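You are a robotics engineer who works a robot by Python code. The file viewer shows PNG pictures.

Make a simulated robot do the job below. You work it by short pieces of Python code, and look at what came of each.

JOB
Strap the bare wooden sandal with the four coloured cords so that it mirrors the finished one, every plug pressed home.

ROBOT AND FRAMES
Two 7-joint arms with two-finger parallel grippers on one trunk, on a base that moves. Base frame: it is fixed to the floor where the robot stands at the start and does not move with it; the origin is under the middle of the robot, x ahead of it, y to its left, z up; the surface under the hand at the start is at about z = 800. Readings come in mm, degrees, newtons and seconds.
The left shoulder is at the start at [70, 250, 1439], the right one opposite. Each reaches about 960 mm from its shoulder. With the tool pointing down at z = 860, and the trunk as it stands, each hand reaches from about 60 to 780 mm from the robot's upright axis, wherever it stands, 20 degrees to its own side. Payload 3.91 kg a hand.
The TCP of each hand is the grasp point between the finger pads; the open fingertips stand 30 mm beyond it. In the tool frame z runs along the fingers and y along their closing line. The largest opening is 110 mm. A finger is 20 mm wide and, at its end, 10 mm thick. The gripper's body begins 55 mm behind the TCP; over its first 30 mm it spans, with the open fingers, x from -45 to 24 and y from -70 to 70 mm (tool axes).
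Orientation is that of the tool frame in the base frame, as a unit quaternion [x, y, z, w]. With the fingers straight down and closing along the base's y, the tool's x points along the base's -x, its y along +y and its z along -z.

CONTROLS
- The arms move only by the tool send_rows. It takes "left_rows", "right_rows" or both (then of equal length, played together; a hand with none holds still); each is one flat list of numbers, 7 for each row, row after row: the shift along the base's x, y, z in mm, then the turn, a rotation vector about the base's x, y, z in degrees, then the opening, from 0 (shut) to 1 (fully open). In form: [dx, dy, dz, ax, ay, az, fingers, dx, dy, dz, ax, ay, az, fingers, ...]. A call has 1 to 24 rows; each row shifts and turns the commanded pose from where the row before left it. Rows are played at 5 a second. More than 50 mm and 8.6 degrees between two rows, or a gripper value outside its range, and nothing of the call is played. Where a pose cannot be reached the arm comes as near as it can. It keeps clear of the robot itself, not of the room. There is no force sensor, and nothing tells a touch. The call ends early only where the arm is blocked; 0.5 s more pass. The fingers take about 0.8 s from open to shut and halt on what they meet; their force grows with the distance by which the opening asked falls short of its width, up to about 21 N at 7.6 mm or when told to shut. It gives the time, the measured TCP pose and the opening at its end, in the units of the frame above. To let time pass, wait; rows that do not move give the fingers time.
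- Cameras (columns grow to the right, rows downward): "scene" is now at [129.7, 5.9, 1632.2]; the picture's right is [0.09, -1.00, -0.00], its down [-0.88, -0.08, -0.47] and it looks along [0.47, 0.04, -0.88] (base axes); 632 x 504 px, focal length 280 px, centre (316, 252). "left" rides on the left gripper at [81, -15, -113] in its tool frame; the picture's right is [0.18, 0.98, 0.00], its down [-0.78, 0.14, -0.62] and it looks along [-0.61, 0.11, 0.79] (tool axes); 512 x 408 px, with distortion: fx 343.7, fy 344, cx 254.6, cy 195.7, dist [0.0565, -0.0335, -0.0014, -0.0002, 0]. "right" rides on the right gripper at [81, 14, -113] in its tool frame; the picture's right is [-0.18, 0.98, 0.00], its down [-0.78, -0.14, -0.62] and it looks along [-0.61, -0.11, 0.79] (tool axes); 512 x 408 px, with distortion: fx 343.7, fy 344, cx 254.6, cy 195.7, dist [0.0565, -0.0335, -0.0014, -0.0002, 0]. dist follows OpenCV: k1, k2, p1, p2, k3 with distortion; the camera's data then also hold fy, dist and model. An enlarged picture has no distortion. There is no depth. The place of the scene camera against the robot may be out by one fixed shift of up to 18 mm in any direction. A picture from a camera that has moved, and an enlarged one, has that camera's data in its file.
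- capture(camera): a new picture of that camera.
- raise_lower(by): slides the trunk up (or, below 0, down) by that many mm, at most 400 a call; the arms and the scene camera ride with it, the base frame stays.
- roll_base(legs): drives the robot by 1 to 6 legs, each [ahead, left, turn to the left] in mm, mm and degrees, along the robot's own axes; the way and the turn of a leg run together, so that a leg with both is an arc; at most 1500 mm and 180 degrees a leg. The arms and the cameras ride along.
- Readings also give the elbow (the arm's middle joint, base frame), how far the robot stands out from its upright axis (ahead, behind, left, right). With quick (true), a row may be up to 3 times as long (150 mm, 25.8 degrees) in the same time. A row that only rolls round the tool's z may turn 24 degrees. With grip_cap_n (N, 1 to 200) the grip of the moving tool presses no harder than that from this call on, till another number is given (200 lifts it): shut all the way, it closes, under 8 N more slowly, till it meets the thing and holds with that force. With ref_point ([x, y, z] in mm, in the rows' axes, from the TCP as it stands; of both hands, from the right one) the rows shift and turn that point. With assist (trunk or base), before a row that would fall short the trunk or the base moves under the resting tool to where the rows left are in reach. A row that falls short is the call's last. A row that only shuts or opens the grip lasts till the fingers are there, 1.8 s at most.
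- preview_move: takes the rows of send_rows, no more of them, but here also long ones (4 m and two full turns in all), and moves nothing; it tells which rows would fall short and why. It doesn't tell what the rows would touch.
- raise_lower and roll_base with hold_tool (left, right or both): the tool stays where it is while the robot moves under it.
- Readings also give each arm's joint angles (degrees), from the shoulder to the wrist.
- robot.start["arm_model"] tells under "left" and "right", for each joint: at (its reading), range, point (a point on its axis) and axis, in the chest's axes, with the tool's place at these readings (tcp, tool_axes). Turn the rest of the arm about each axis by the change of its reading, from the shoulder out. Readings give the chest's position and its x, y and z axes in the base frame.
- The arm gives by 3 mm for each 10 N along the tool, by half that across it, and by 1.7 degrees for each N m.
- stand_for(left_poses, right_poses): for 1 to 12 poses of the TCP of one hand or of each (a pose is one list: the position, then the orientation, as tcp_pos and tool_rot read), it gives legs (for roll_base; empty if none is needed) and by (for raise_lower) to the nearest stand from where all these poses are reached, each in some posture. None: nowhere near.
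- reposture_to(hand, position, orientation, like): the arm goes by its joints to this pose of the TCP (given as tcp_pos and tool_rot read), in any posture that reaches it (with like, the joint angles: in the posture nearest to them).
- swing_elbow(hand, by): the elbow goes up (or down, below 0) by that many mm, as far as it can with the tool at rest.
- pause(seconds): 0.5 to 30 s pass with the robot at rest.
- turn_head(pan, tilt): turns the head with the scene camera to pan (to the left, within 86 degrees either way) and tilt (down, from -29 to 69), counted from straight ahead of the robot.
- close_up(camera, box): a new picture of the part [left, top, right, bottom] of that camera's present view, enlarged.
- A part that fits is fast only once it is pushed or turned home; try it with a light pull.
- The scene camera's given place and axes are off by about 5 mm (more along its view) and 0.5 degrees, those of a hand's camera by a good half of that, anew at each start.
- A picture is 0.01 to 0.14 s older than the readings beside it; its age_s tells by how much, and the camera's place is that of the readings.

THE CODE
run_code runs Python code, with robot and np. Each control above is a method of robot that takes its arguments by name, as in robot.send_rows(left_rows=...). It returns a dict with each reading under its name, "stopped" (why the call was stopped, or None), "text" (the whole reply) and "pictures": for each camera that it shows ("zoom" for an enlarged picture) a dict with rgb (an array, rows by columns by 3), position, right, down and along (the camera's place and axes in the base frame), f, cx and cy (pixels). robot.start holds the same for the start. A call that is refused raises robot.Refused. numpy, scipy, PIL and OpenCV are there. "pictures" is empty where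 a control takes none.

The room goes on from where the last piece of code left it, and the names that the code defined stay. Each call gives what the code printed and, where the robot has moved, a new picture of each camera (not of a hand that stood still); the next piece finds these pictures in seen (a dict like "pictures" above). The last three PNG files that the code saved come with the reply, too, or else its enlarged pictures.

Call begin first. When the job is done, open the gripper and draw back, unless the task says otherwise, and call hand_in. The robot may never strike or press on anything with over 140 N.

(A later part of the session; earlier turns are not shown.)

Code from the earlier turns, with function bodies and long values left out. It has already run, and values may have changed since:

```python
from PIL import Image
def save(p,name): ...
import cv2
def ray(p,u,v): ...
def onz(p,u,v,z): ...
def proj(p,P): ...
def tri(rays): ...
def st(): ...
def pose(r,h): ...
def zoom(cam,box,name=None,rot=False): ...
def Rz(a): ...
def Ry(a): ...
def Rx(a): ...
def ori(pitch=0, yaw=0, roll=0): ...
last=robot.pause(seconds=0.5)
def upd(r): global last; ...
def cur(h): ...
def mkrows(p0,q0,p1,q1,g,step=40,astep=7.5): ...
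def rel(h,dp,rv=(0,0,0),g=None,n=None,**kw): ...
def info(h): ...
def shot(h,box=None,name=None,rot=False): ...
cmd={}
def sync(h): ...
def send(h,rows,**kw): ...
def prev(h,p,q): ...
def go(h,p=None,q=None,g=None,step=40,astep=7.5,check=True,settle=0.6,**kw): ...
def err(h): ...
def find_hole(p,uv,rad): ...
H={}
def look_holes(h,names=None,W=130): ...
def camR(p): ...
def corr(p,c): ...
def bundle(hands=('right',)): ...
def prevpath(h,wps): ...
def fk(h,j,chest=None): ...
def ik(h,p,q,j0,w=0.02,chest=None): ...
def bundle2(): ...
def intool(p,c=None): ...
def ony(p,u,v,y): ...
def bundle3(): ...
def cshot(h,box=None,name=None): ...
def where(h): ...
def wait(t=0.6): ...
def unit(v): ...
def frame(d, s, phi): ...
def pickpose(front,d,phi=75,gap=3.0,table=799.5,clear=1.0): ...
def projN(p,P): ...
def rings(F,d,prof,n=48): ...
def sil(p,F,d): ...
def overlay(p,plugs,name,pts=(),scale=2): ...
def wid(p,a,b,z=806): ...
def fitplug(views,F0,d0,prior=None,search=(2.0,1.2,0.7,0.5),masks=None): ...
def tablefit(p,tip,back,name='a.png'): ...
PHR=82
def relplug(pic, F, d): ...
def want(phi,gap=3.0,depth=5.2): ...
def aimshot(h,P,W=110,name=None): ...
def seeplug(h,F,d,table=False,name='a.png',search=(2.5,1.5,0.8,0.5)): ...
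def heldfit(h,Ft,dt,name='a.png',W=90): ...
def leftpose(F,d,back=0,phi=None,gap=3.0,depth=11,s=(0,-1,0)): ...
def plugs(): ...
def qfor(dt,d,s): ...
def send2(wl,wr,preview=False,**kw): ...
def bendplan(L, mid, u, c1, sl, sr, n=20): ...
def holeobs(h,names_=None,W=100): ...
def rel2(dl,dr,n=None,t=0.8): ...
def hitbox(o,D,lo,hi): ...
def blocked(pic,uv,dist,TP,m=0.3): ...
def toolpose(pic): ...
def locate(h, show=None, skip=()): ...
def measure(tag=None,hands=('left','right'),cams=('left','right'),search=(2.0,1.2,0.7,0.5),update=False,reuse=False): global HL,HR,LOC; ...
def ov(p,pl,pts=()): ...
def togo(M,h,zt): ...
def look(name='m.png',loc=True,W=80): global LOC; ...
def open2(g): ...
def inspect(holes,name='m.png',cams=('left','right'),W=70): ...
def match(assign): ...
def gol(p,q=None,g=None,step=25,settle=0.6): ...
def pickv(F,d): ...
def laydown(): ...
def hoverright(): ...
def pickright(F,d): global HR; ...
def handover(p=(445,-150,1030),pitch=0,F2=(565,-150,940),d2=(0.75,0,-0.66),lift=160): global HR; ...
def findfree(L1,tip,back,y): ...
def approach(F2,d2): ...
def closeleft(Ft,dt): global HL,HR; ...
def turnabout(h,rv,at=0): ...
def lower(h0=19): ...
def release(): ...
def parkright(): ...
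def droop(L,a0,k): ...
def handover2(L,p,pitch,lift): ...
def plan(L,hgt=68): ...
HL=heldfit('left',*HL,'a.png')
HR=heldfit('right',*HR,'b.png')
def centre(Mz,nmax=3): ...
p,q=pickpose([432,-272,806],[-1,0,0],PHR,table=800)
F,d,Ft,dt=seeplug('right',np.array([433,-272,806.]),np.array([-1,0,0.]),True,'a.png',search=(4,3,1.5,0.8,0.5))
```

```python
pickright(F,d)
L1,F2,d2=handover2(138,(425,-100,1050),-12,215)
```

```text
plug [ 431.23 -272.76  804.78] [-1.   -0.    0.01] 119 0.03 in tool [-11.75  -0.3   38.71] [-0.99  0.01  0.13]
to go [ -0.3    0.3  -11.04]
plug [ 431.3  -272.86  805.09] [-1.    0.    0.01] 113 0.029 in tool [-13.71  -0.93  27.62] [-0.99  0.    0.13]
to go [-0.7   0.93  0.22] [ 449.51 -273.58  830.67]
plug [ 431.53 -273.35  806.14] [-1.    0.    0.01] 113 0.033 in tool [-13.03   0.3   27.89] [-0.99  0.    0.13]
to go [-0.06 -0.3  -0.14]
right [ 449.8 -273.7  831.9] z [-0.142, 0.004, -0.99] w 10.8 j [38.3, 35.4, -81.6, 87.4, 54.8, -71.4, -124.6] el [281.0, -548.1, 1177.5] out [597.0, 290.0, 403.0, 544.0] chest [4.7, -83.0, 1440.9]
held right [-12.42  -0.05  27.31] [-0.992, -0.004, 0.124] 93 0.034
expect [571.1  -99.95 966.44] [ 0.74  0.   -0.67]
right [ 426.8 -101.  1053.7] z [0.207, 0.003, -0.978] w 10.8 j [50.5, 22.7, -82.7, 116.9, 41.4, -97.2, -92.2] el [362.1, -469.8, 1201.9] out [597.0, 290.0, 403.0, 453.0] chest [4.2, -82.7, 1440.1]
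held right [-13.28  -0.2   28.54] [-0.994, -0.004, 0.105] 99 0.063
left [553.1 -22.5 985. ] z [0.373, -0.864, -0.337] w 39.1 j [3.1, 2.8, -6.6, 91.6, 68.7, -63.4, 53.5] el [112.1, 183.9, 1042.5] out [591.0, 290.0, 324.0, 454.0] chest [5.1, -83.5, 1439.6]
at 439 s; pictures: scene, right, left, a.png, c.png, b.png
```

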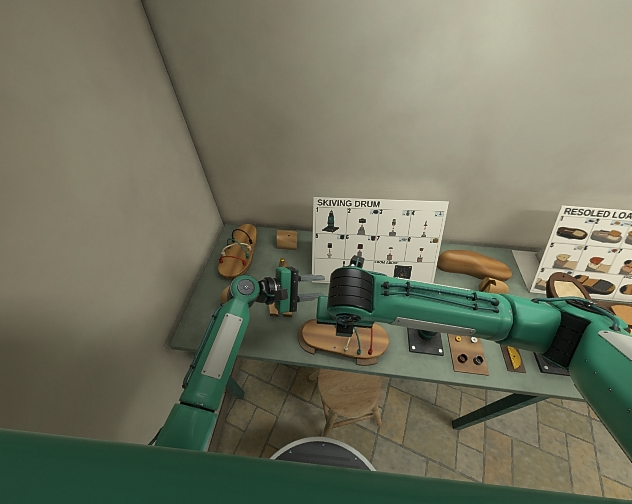

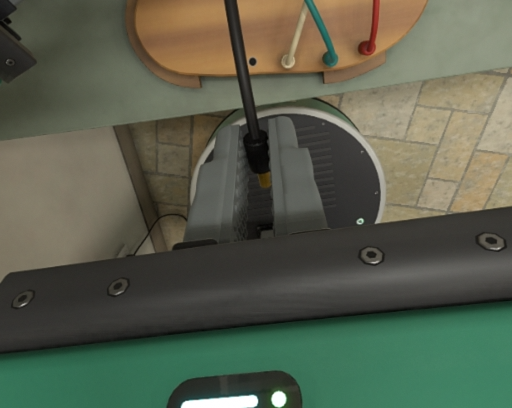

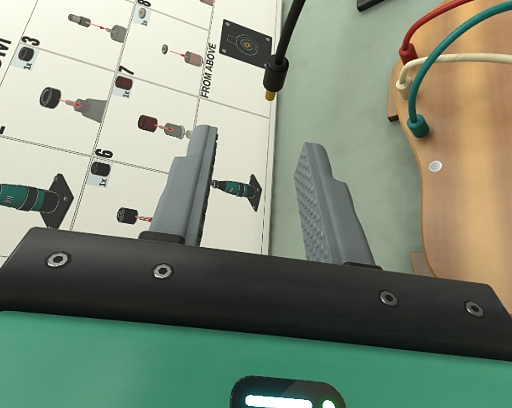

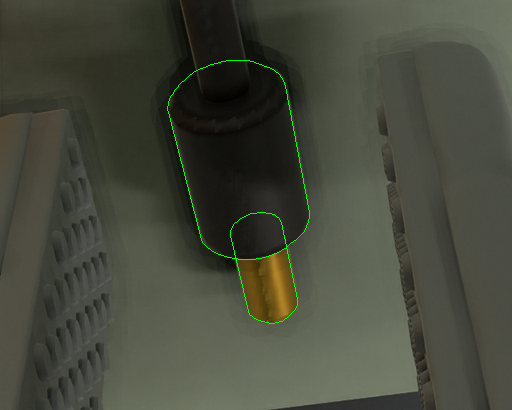

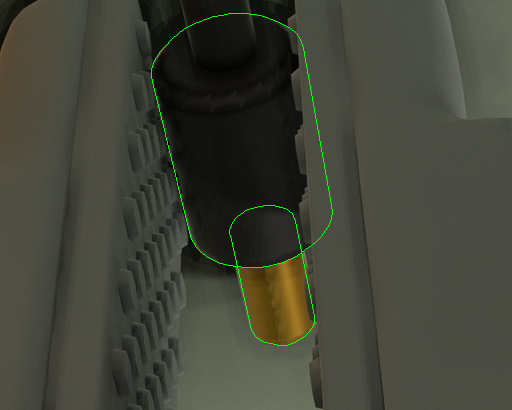

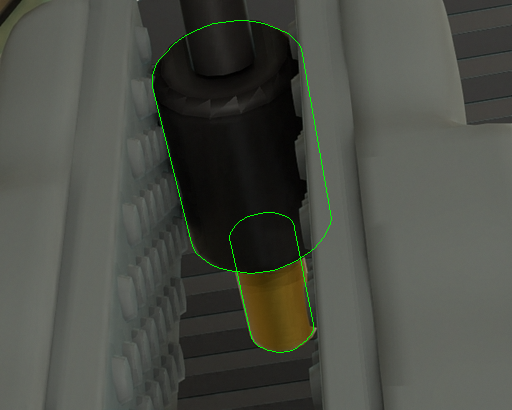

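```python
F2,d2=findfree(L1,(269,97),(279,63),-101)
Ft,dt=approach(F2,d2)
```

```text
28.096712149167008
[ 572.21 -101.48  959.25] [ 0.71  0.03 -0.7 ] 104 0.024
plug [ 572.78 -101.49  958.33] [ 0.71  0.02 -0.7 ] 90 0.027 in tool [-2.18 -0.56 50.71] [-0.86  0.01  0.51]
to go [  1.27 -24.82  -0.46]
plug [ 571.3  -101.69  959.86] [ 0.71  0.02 -0.7 ] 82 0.024 in tool [-12.08   0.06  28.97] [-0.86  0.    0.5 ]
to go [-1.27 -1.12  1.16]
plug [ 571.5  -101.4   957.63] [ 0.71  0.02 -0.7 ] 81 0.025 in tool [-14.12  -0.68  29.3 ] [-0.86  0.    0.5 ]
to go [ 0.61 -0.33  0.36]
at 443 s; pictures: scene, left, c.png, a.png, b.png
```

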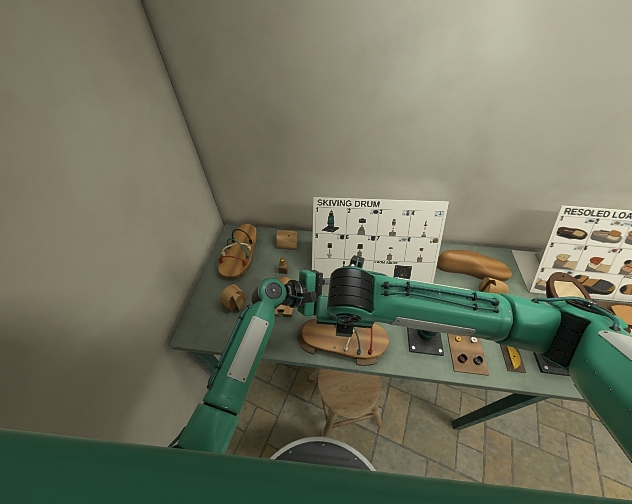

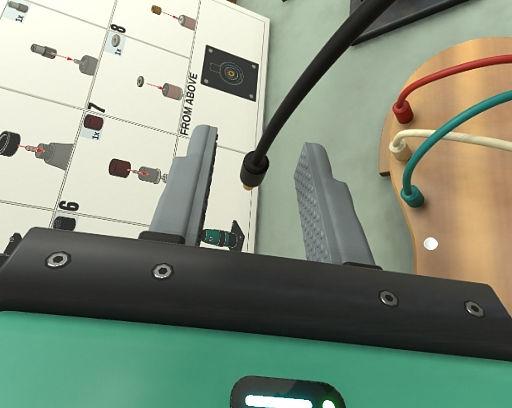

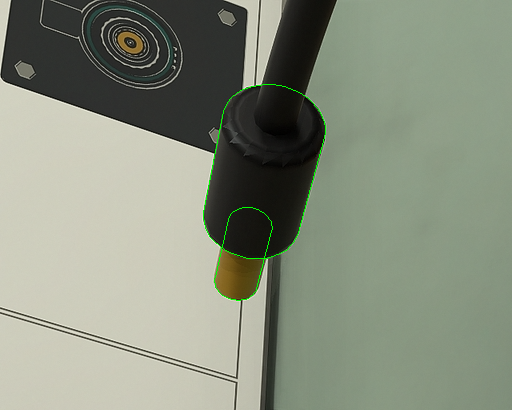

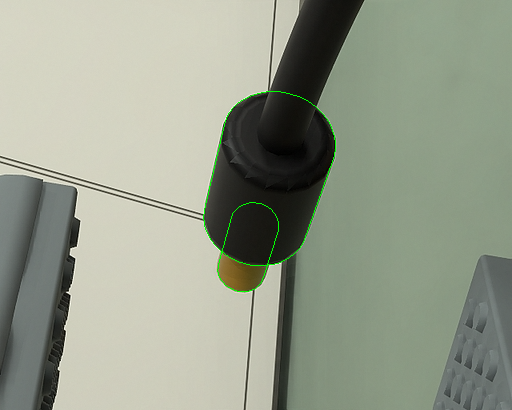

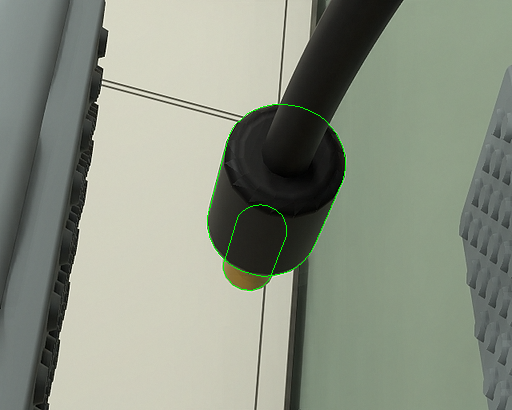

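```python
Lb=closeleft(Ft,dt)
TGT={'left':'f4','right':'n4'}
wl,wr=plan(Lb,80)
```

```text
left [552.6 -83.  979. ] z [0.373, -0.851, -0.369] w 11.0 j [3.6, -1.8, -11.1, 90.4, 61.0, -59.7, 58.3] el [115.1, 151.7, 1040.8] out [586.0, 290.0, 311.0, 454.0] chest [4.5, -82.7, 1440.8]
held left [-14.11   0.22  30.36] [-0.862, 0.01, 0.507] 63 0.049
held right [-13.46  -0.25  28.8 ] [-0.995, -0.004, 0.099] 101 0.076
L 141.7959884538101
span 68.49317450849121
c0 134.84744444948626 th0 31.338159017895055 end [518.14 -75.09 947.35] [421.24 -88.83 932.91]
every row is in reach
every row is in reach
at 445 s; pictures: scene, left, b.png, c.png
```

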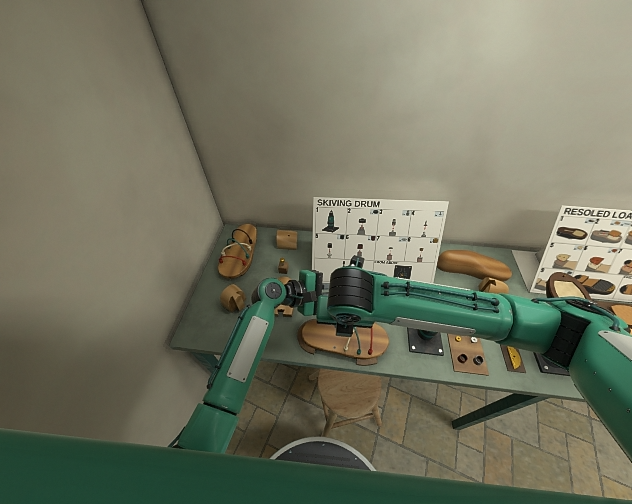

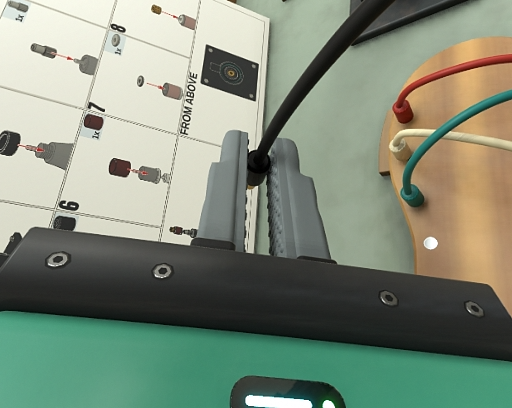

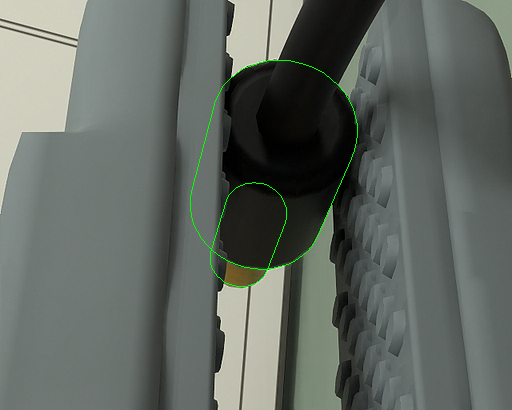

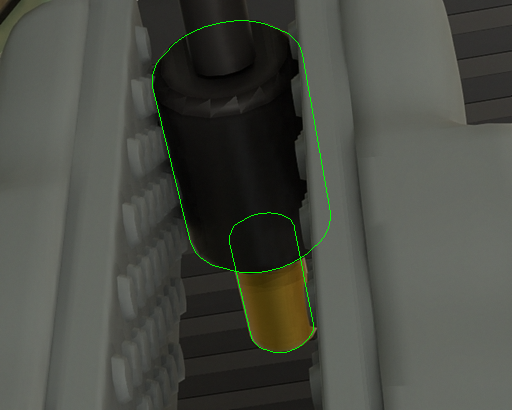

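```python
send2(wl[:11],wr[:11]); print(last['stands out'])
send2(wl[11:],wr[11:]); wait(1.0); info('left'); info('right')
HL=heldfit('left',*HL,'a.png'); HR=heldfit('right',*HR,'b.png'); print(plugs())
lower(50); shot('scene',[290,290,410,386],'c.png')
lower(19); Mz=measure()
```

```text
[591.0, 290.0, 311.0, 441.0]
left [518.5 -76.2 946.7] z [-0.031, -0.864, -0.503] w 11.0 j [9.7, -1.1, -10.4, 82.5, 60.0, -83.7, 95.6] el [155.4, 156.0, 1048.5] out [578.0, 290.0, 311.0, 401.0] chest [5.2, -84.0, 1439.1]
right [423.7 -90.2 933.1] z [0.994, -0.03, -0.102] w 10.8 j [37.6, 13.1, -115.5, 90.8, -46.8, -101.9, -63.4] el [302.0, -410.6, 1122.2] out [578.0, 290.0, 311.0, 401.0] chest [5.2, -84.0, 1439.1]
held left [-13.87   0.07  29.99] [-0.863, -0.001, 0.505] 63 0.032
held right [-13.05  -0.23  28.23] [-0.995, -0.002, 0.102] 98 0.043
[(array([518.05, -94.77, 918.84]), array([ 0.01, -0.  , -1.  ])), (array([450.03, -90.97, 916.7 ]), array([ 0.,  0., -1.]))]
right [423.  -92.  892.6] z [0.994, -0.031, -0.102] w 10.8 j [34.7, 11.7, -115.7, 83.2, -47.9, -99.1, -59.0] el [287.5, -396.8, 1109.9] out [580.0, 290.0, 311.0, 394.0] chest [5.1, -84.0, 1439.1]
right [423.9 -91.1 864.7] z [0.994, -0.03, -0.102] w 10.8 j [32.5, 9.8, -115.6, 76.6, -48.4, -96.9, -55.7] el [277.4, -382.6, 1097.2] out [578.0, 290.0, 311.0, 383.0] chest [5.1, -83.9, 1439.1]
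loc left [-0.07  1.76 -1.63 -0.05  0.03 -0.02] {'n4': 26, 'f4': 2}
loc right [-1.78  0.72  0.26 -0.03  0.01  0.06] {'n4': 17, 'f4': 15}
left tip-hole [-1.61  2.73  5.45] own [-1.67  2.85  5.44] d [0.011, -0.006, -1.0] 69 0.035 in tool [-13.83   0.04  30.03]
right tip-hole [-1.02  1.91  7.85] own [-1.82  1.93  8.07] d [0.033, 0.008, -0.999] 110 0.061 in tool [-13.24  -0.17  28.66]
at 455 s; pictures: scene, right, left, b.png, c.png, m.png
```

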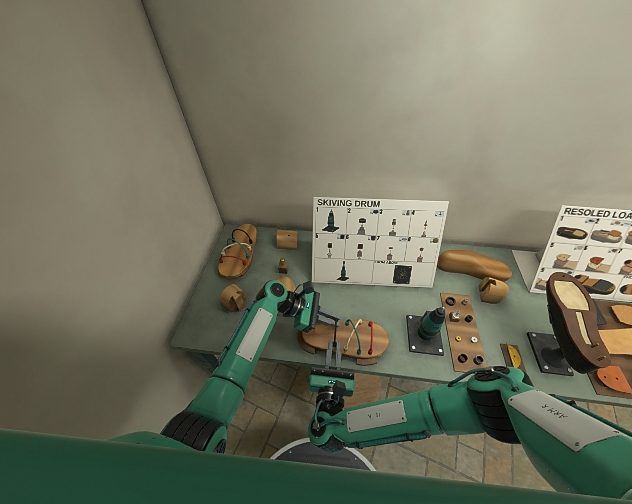

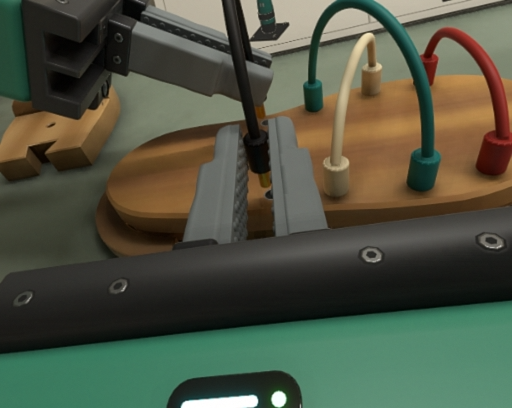

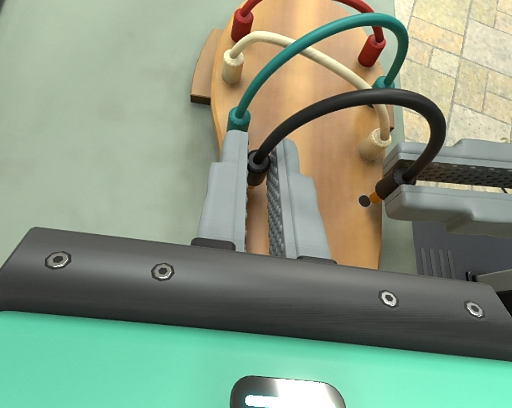

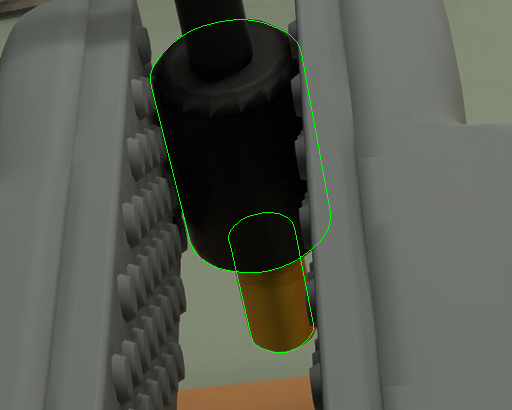

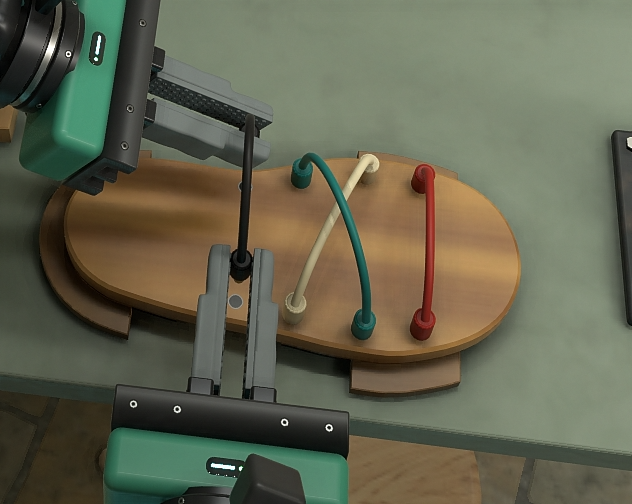

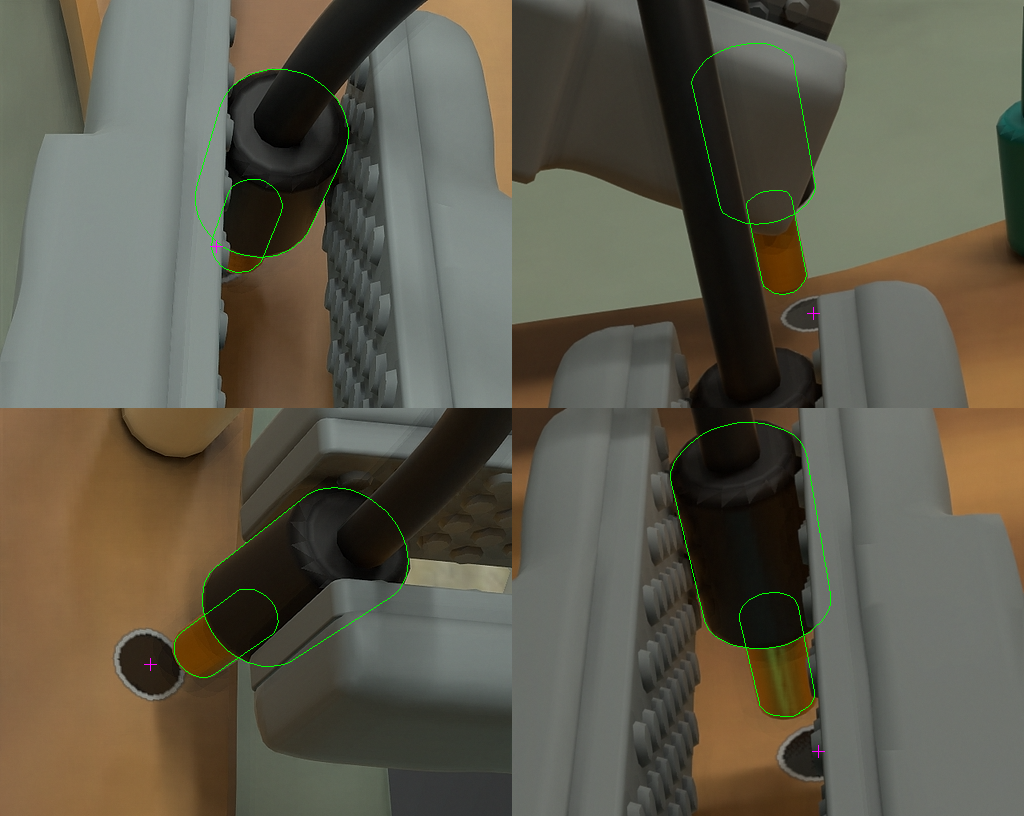

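```python
Mz=centre(Mz,2)
```

```text
loc left [-0.42  2.13 -0.01 -0.05 -0.02 -0.08] {'n4': 20, 'f4': 8}
loc right [-1.47  1.93 -1.08 -0.03 -0.01  0.02] {'n4': 11, 'f4': 22}
left tip-hole [-1.06  0.08  2.12] own [-1.15 -0.03  1.66] d [0.004, -0.011, -1.0] 65 0.044 in tool [-13.58  -0.08  29.57]
right tip-hole [-0.31  0.51  1.82] own [-1.46  0.43  2.43] d [0.028, 0.012, -1.0] 112 0.071 in tool [-13.58  -0.22  29.11]
loc left [ 0.84  2.45  0.42 -0.07  0.02 -0.06] {'n4': 20, 'f4': 11}
loc right [-1.78  1.81 -0.04 -0.05 -0.06 -0.02] {'n4': 14, 'f4': 18}
left tip-hole [-0.07  0.08  2.18] own [-0.18  0.02  1.84] d [0.008, -0.009, -1.0] 68 0.054 in tool [-13.65  -0.05  29.68]
right tip-hole [0.42 0.18 2.15] own [-0.63  0.08  2.66] d [0.028, 0.015, -1.0] 113 0.068 in tool [-13.5   -0.24  29.  ]
at 459 s; pictures: scene, right, left, m.png
```

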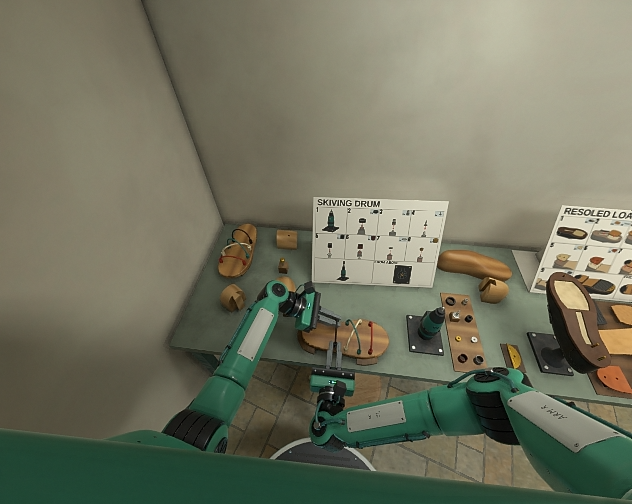

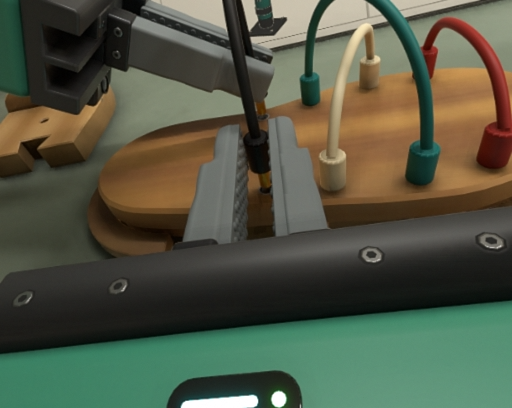

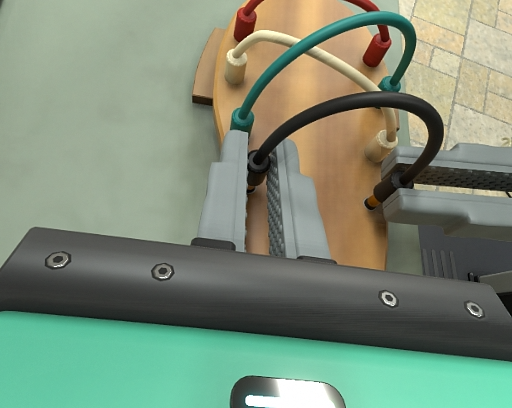

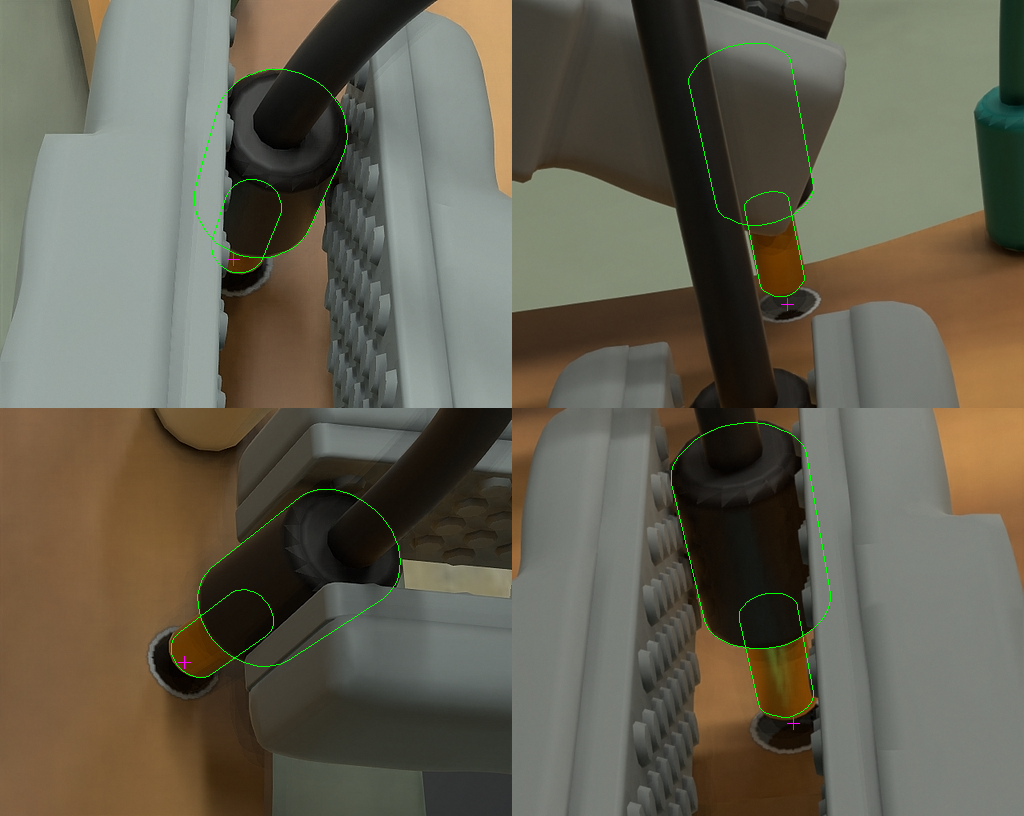

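```python
def look(name='m.png',W=80):
    tiles=[]; bases={h:corr(cshot(h),LOC[h]) for h in LOC}
    for h in('left','right'):
        Ft,dt={'left':HL,'right':HR}[h]; p,q=toolpose(bases[h]); F=p+q.apply(Ft); d=q.apply(dt); print(h,'front-hole (rough)',F-H[TGT[h]],'w',last[h+'_gripper_width'])
        row=[]
        for k in('left','right'):
            uv=proj(bases[k],H[TGT[h]]+[0,0,9]); l=np.clip(uv[0]-W/2,0,512-W); t=np.clip(uv[1]-W*.4,0,408-W*.8)
            v=corr(cshot(k,[l,t,l+W,t+W*.8]),LOC[k]); row.append(ov(v,[(F,d)] if k==h else [])[:408,:512])
        tiles.append(np.hstack(row))
    a=np.vstack(tiles); a=(255*(a/255.)**0.65).astype(np.uint8); Image.fromarray(a).save(name)
rel2([0,0,-6.5],[0,0,-6.5],n=6); look('a.png')
```

```text
left front-hole (rough) [-0.35  1.02  7.46] w 11.0
right front-hole (rough) [-1.39  0.5   8.43] w 10.8
at 461 s; pictures: scene, right, left, a.png
```

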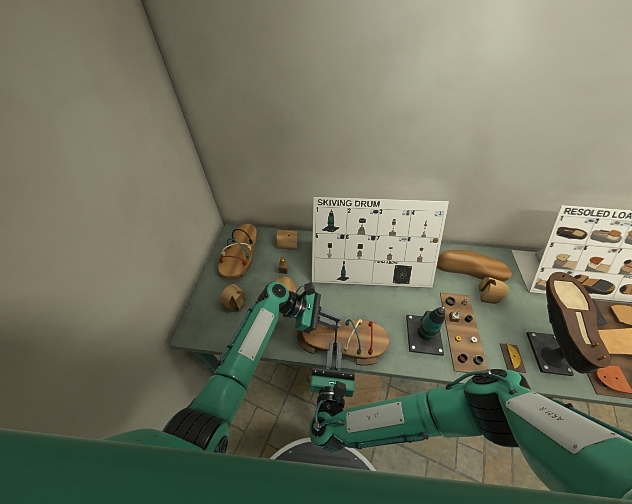

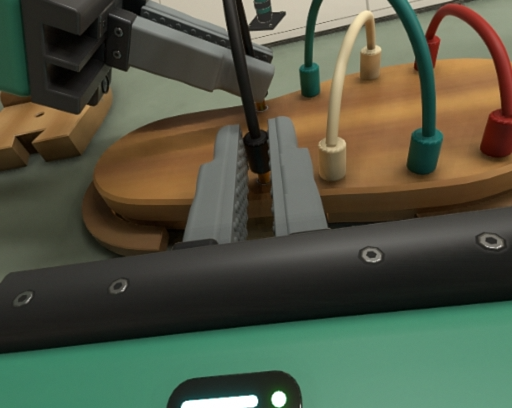

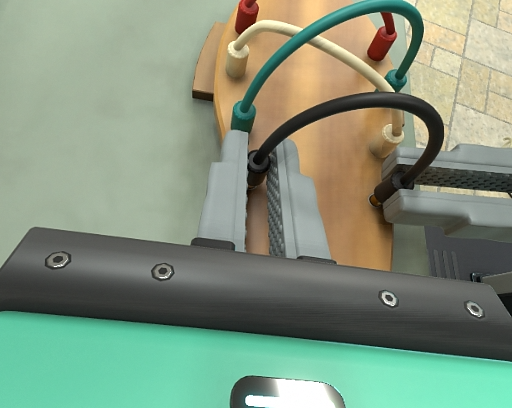

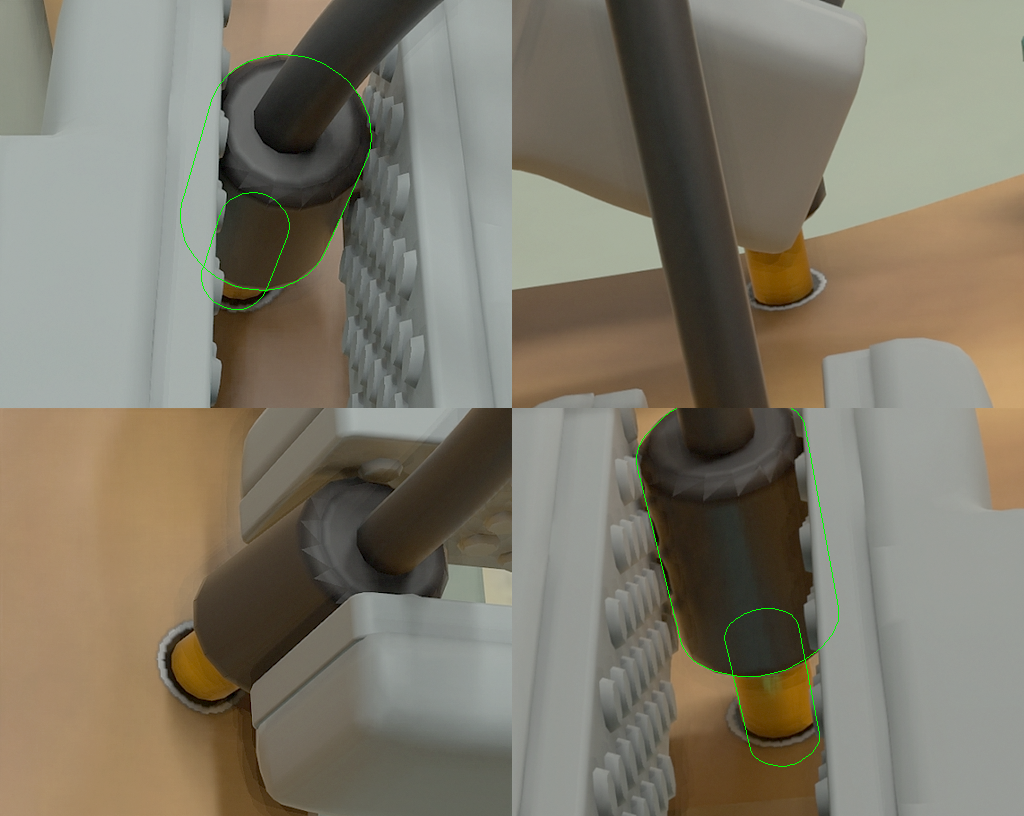

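```python
rel2([0,0,-11.5],[0,0,-11.5],n=10); look('a.png'); print(err('left'),err('right'))
rel2([0,0,-2.5],[0,0,-2],n=2); look('b.png'); print(err('left'),err('right'))
```

```text
left front-hole (rough) [-1.73  0.08 -0.35] w 11.0
right front-hole (rough) [-1.54  0.6   0.22] w 10.8
(array([2.8, 0.6, 2.7]), [-0.63, -0.02, 0.2]) (array([ 2.2, -1.5,  3.8]), [0.24, -0.43, 0.33])
left front-hole (rough) [-1.22 -0.13 -0.61] w 11.0
right front-hole (rough) [-2.17  0.3  -0.58] w 10.8
(array([ 1.2, -1.6,  4.8]), [-0.7, -0.09, 0.24]) (array([ 2.1, -1.3,  5.5]), [0.22, -1.08, 0.16])
at 466 s; pictures: scene, right, left, a.png, b.png
```

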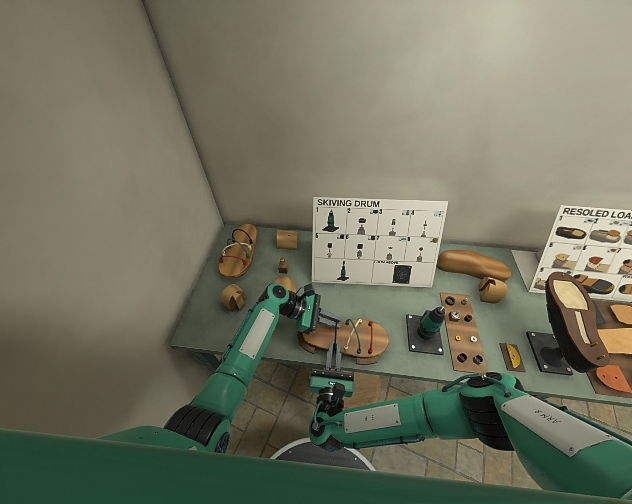

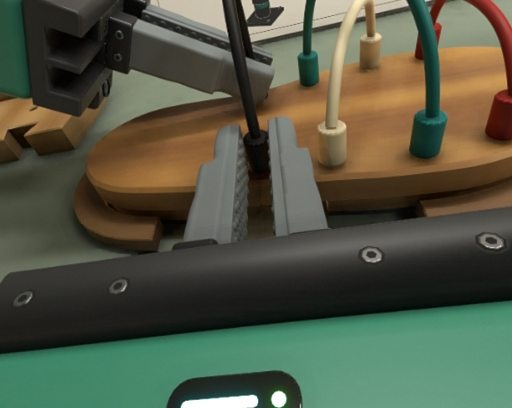

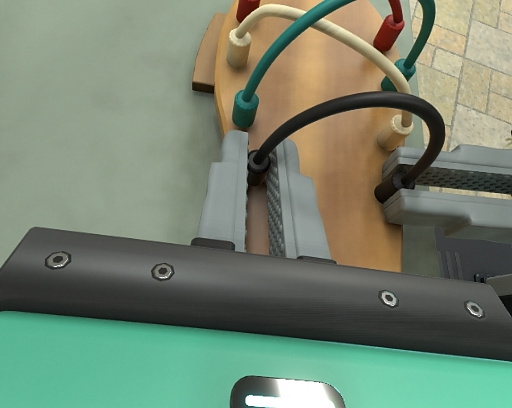

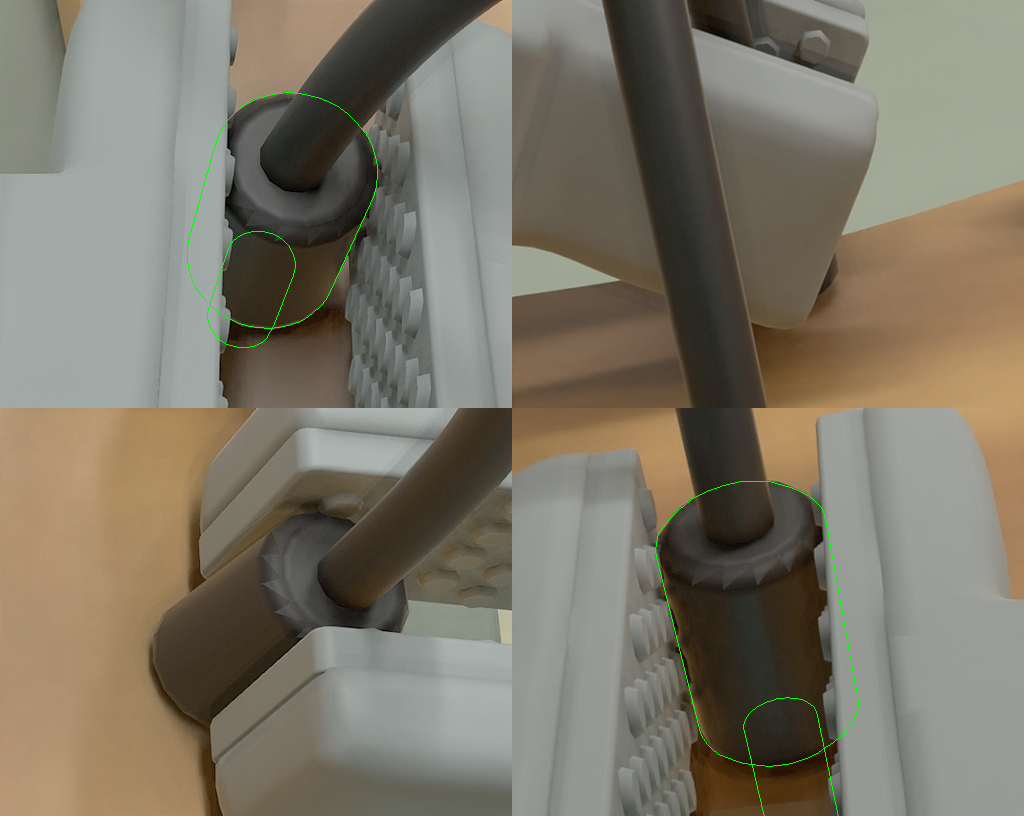

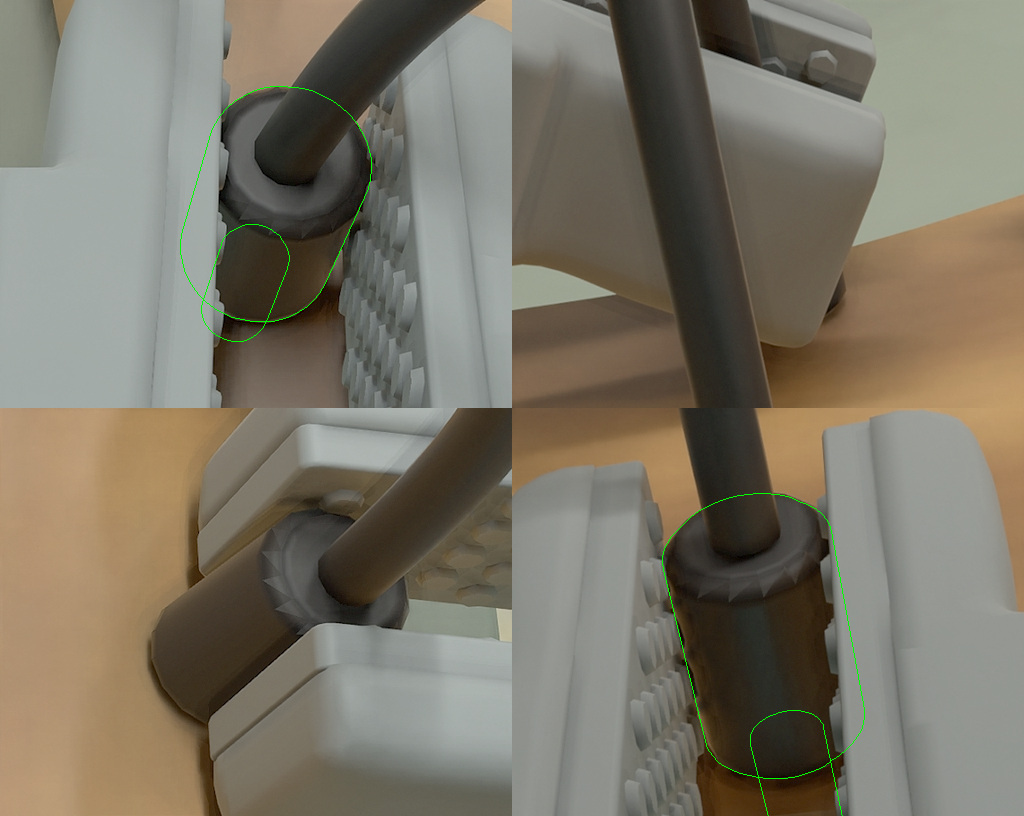

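```python
release()
def gallery(h,holes,name,W=64,cols=4):
    b=corr(cshot(h),LOC[h]); T=[]
    for n in holes:
        uv=proj(b,H[n]+[0,0,8]); w=W*170/np.linalg.norm(H[n]-b['position']); w=max(w,44)
        l=np.clip(uv[0]-w/2,0,512-w); t=np.clip(uv[1]-w*.4,0,408-w*.8)
        v=cshot(h,[l,t,l+w,t+w*.8]); a=cv2.resize(np.asarray(v['rgb']).astype(np.uint8),(384,306),interpolation=cv2.INTER_AREA)
        a=(255*(a/255.)**0.7).astype(np.uint8); cv2.putText(a,n,(6,22),0,0.7,(255,255,255),2); T.append(a)
    while len(T)%cols: T.append(np.zeros_like(T[0]))
    Image.fromarray(np.vstack([np.hstack(T[i:i+cols]) for i in range(0,len(T),cols)])).save(name)
gallery('left',['f4','n4'],'a.png',cols=2)
gol([540,70,990],ori(-45,90),settle=0); info('left')
go('right',[345,-135,850],ori(90,0,180),g=1.0,step=20,settle=1); info('right')
```

```text
left [542.4  66.  987.9] z [0.0, -0.709, -0.705] w 55.1 j [12.7, 11.2, -6.6, 91.6, 57.5, -93.8, 103.8] el [176.2, 241.8, 1059.9] out [598.0, 290.0, 389.0, 376.0] chest [3.8, -81.7, 1439.3]
right [ 344.8 -137.3  848.3] z [1.0, 0.003, -0.003] w 110.0 j [22.7, 16.0, -113.3, 77.5, -64.9, -100.2, -54.2] el [211.6, -425.4, 1076.8] out [598.0, 290.0, 389.0, 426.0] chest [3.4, -83.1, 1438.4]
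at 478 s; pictures: scene, right, left, a.png
```

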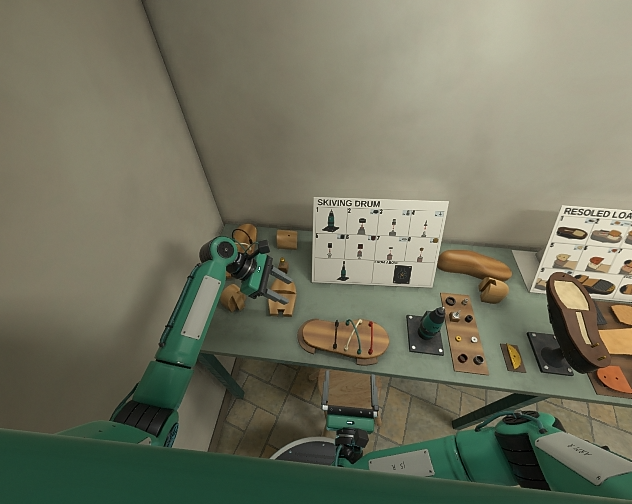

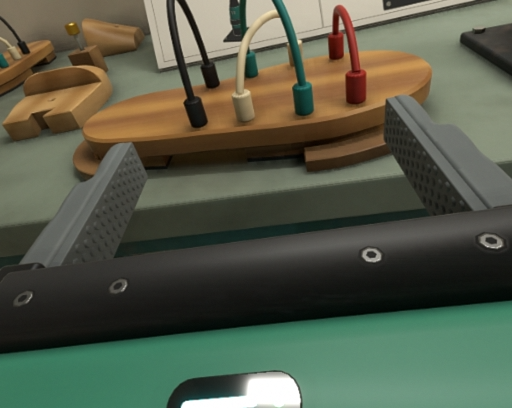

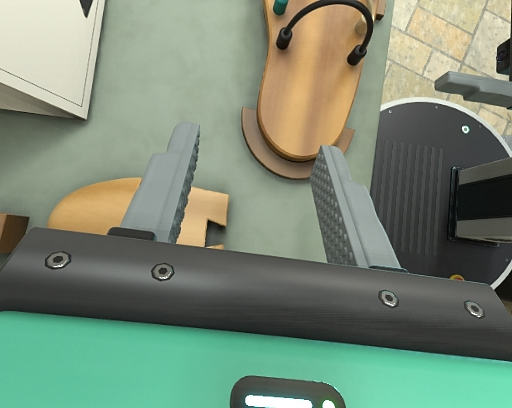

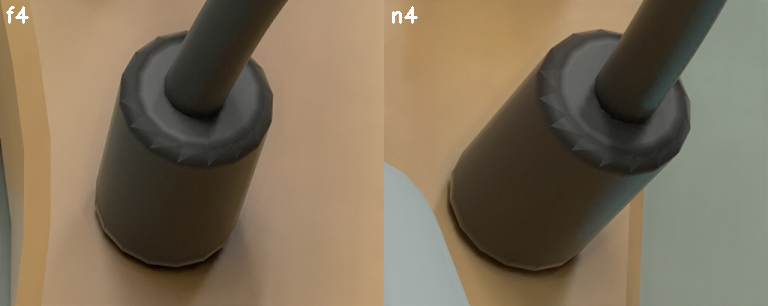

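```python
order=['f4','f3','f2','f1','n4','n3','n2','n1']
gallery('right',order,'a.png')
b=corr(cshot('right'),LOC['right'])
for n in order:
    uv=proj(b,H[n]+[0,0,9]); v=corr(cshot('right',[uv[0]-40,uv[1]-32,uv[0]+40,uv[1]+32]),LOC['right'])
    F=H[n].copy(); d=np.array([0,0,-1.])
    F2,d2,m,e=fitplug([v],F,d,prior=lambda F_,d_:[(F_-F)[0]/0.02,(d_-d)[0]/0.005],search=(2,1.2,0.7,0.5),masks=[lambda u,si:si==0])
    print(n,F2-F,np.round(np.degrees(d2[1]),1),m,e)
```

```text
f4 [-0.    1.05 -0.72] -0.9 94 0.03
f3 [-0.    0.88 -0.71] -0.1 69 0.033
f2 [-0.    0.86 -0.88] -0.4 75 0.017
f1 [-0.    0.62 -0.96] 0.3 98 0.051
n4 [-0.    1.19 -0.66] -0.4 86 0.023
n3 [-0.    0.95 -0.34] 0.7 83 0.025
n2 [-0.    0.96 -0.75] 0.1 85 0.025
n1 [-0.    0.93 -0.4 ] -0.5 86 0.022
at 478 s; pictures: a.png
```

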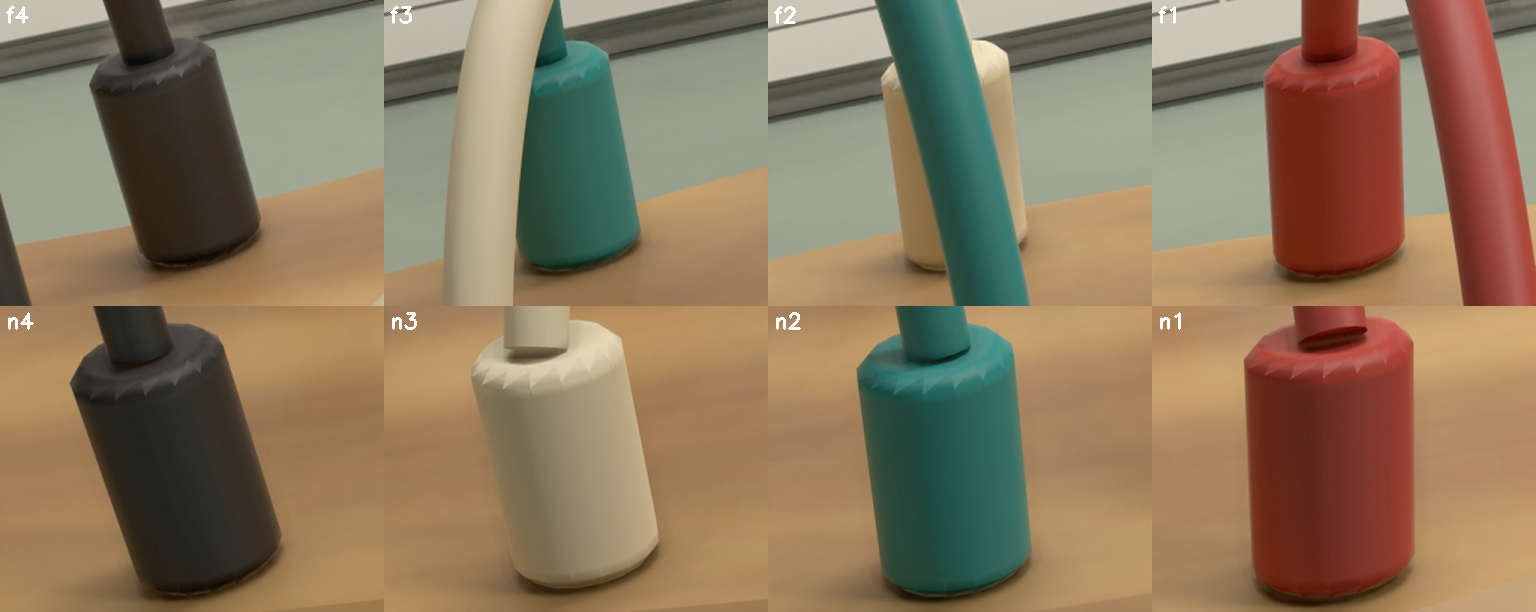

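```python
wait(30)
b=corr(cshot('right'),LOC['right'])
for n in order:
    uv=proj(b,H[n]+[0,0,9]); v=corr(cshot('right',[uv[0]-40,uv[1]-32,uv[0]+40,uv[1]+32]),LOC['right'])
    F=H[n].copy(); d=np.array([0,0,-1.])
    F2,d2,m,e=fitplug([v],F,d,prior=lambda F_,d_:[(F_-F)[0]/0.02,(d_-d)[0]/0.005],search=(2,1.2,0.7,0.5),masks=[lambda u,si:si==0])
    print(n,F2-F,m,e)
go('right',[350,-170,980],ori(75,0,180),settle=0)
go('right',[400,-290,1110],ori(35,0,180)); info('right')
gol([480,90,1060],ori(-45,90),g=1.0); info('left')
shot('scene',[290,295,400,383],'a.png'); shot('scene',[195,210,285,282],'b.png'); shot('scene',[170,200,540,400],'c.png');
```

```text
f4 [-0.    1.03 -0.72] 94 0.038
f3 [-0.    0.88 -0.71] 68 0.029
f2 [-0.    0.87 -0.88] 74 0.01
f1 [-0.    0.63 -0.95] 98 0.05
n4 [-0.    1.19 -0.66] 86 0.012
n3 [-0.    0.94 -0.34] 83 0.024
n2 [-0.    0.95 -0.74] 85 0.02
n1 [-0.    0.91 -0.41] 86 0.035
right [ 404.8 -291.8 1110.9] z [0.576, 0.005, -0.817] w 110.0 j [51.8, 57.5, -89.5, 143.0, 17.1, -85.3, -91.4] el [251.7, -662.2, 1299.3] out [598.0, 290.0, 388.0, 646.0] chest [4.1, -84.0, 1439.9]
left [ 479.8   87.1 1056.9] z [0.003, -0.708, -0.706] w 109.9 j [6.8, 16.7, -4.6, 109.3, 63.6, -99.2, 114.0] el [134.4, 280.9, 1061.9] out [550.0, 290.0, 431.0, 645.0] chest [4.1, -84.2, 1439.0]
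at 516 s; pictures: scene, right, left, a.png, b.png, c.png
```

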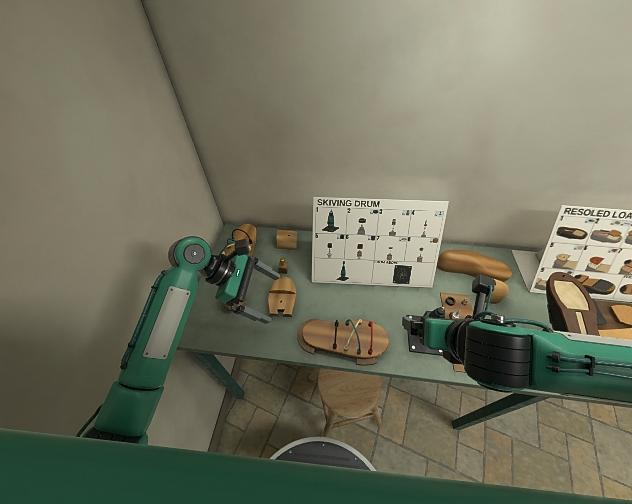

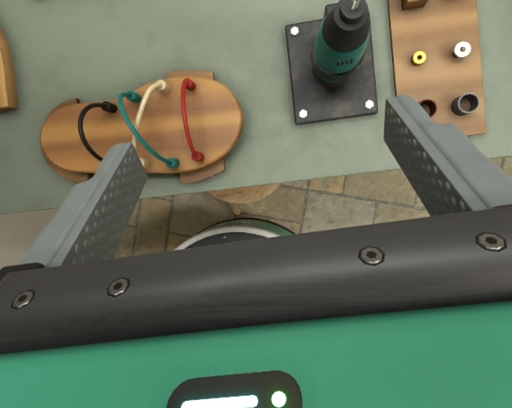

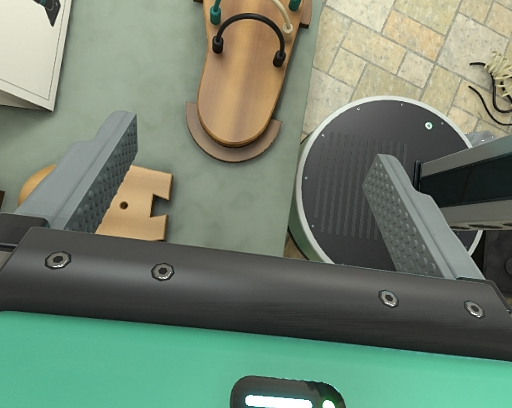

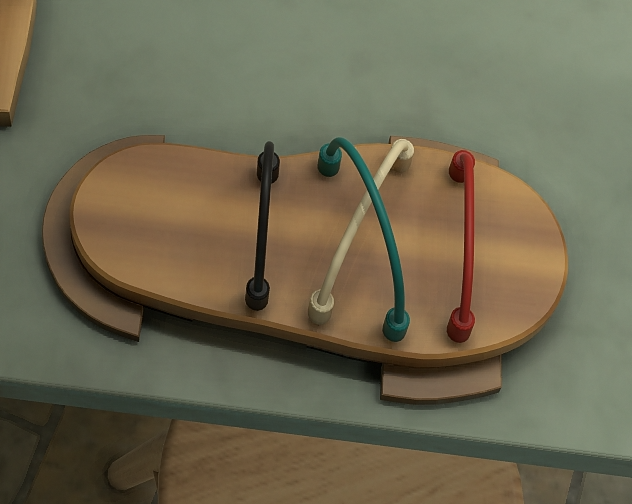

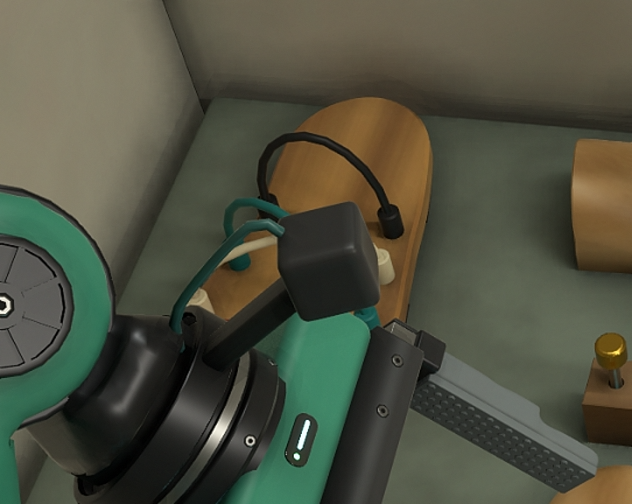

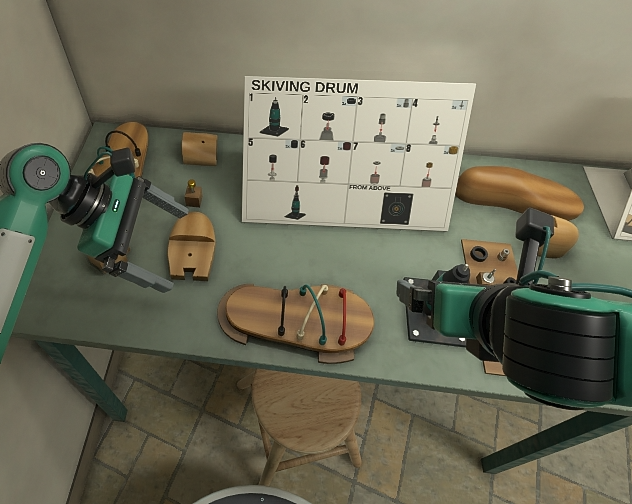

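Request:
hand_in()

```text
Handed in.
```

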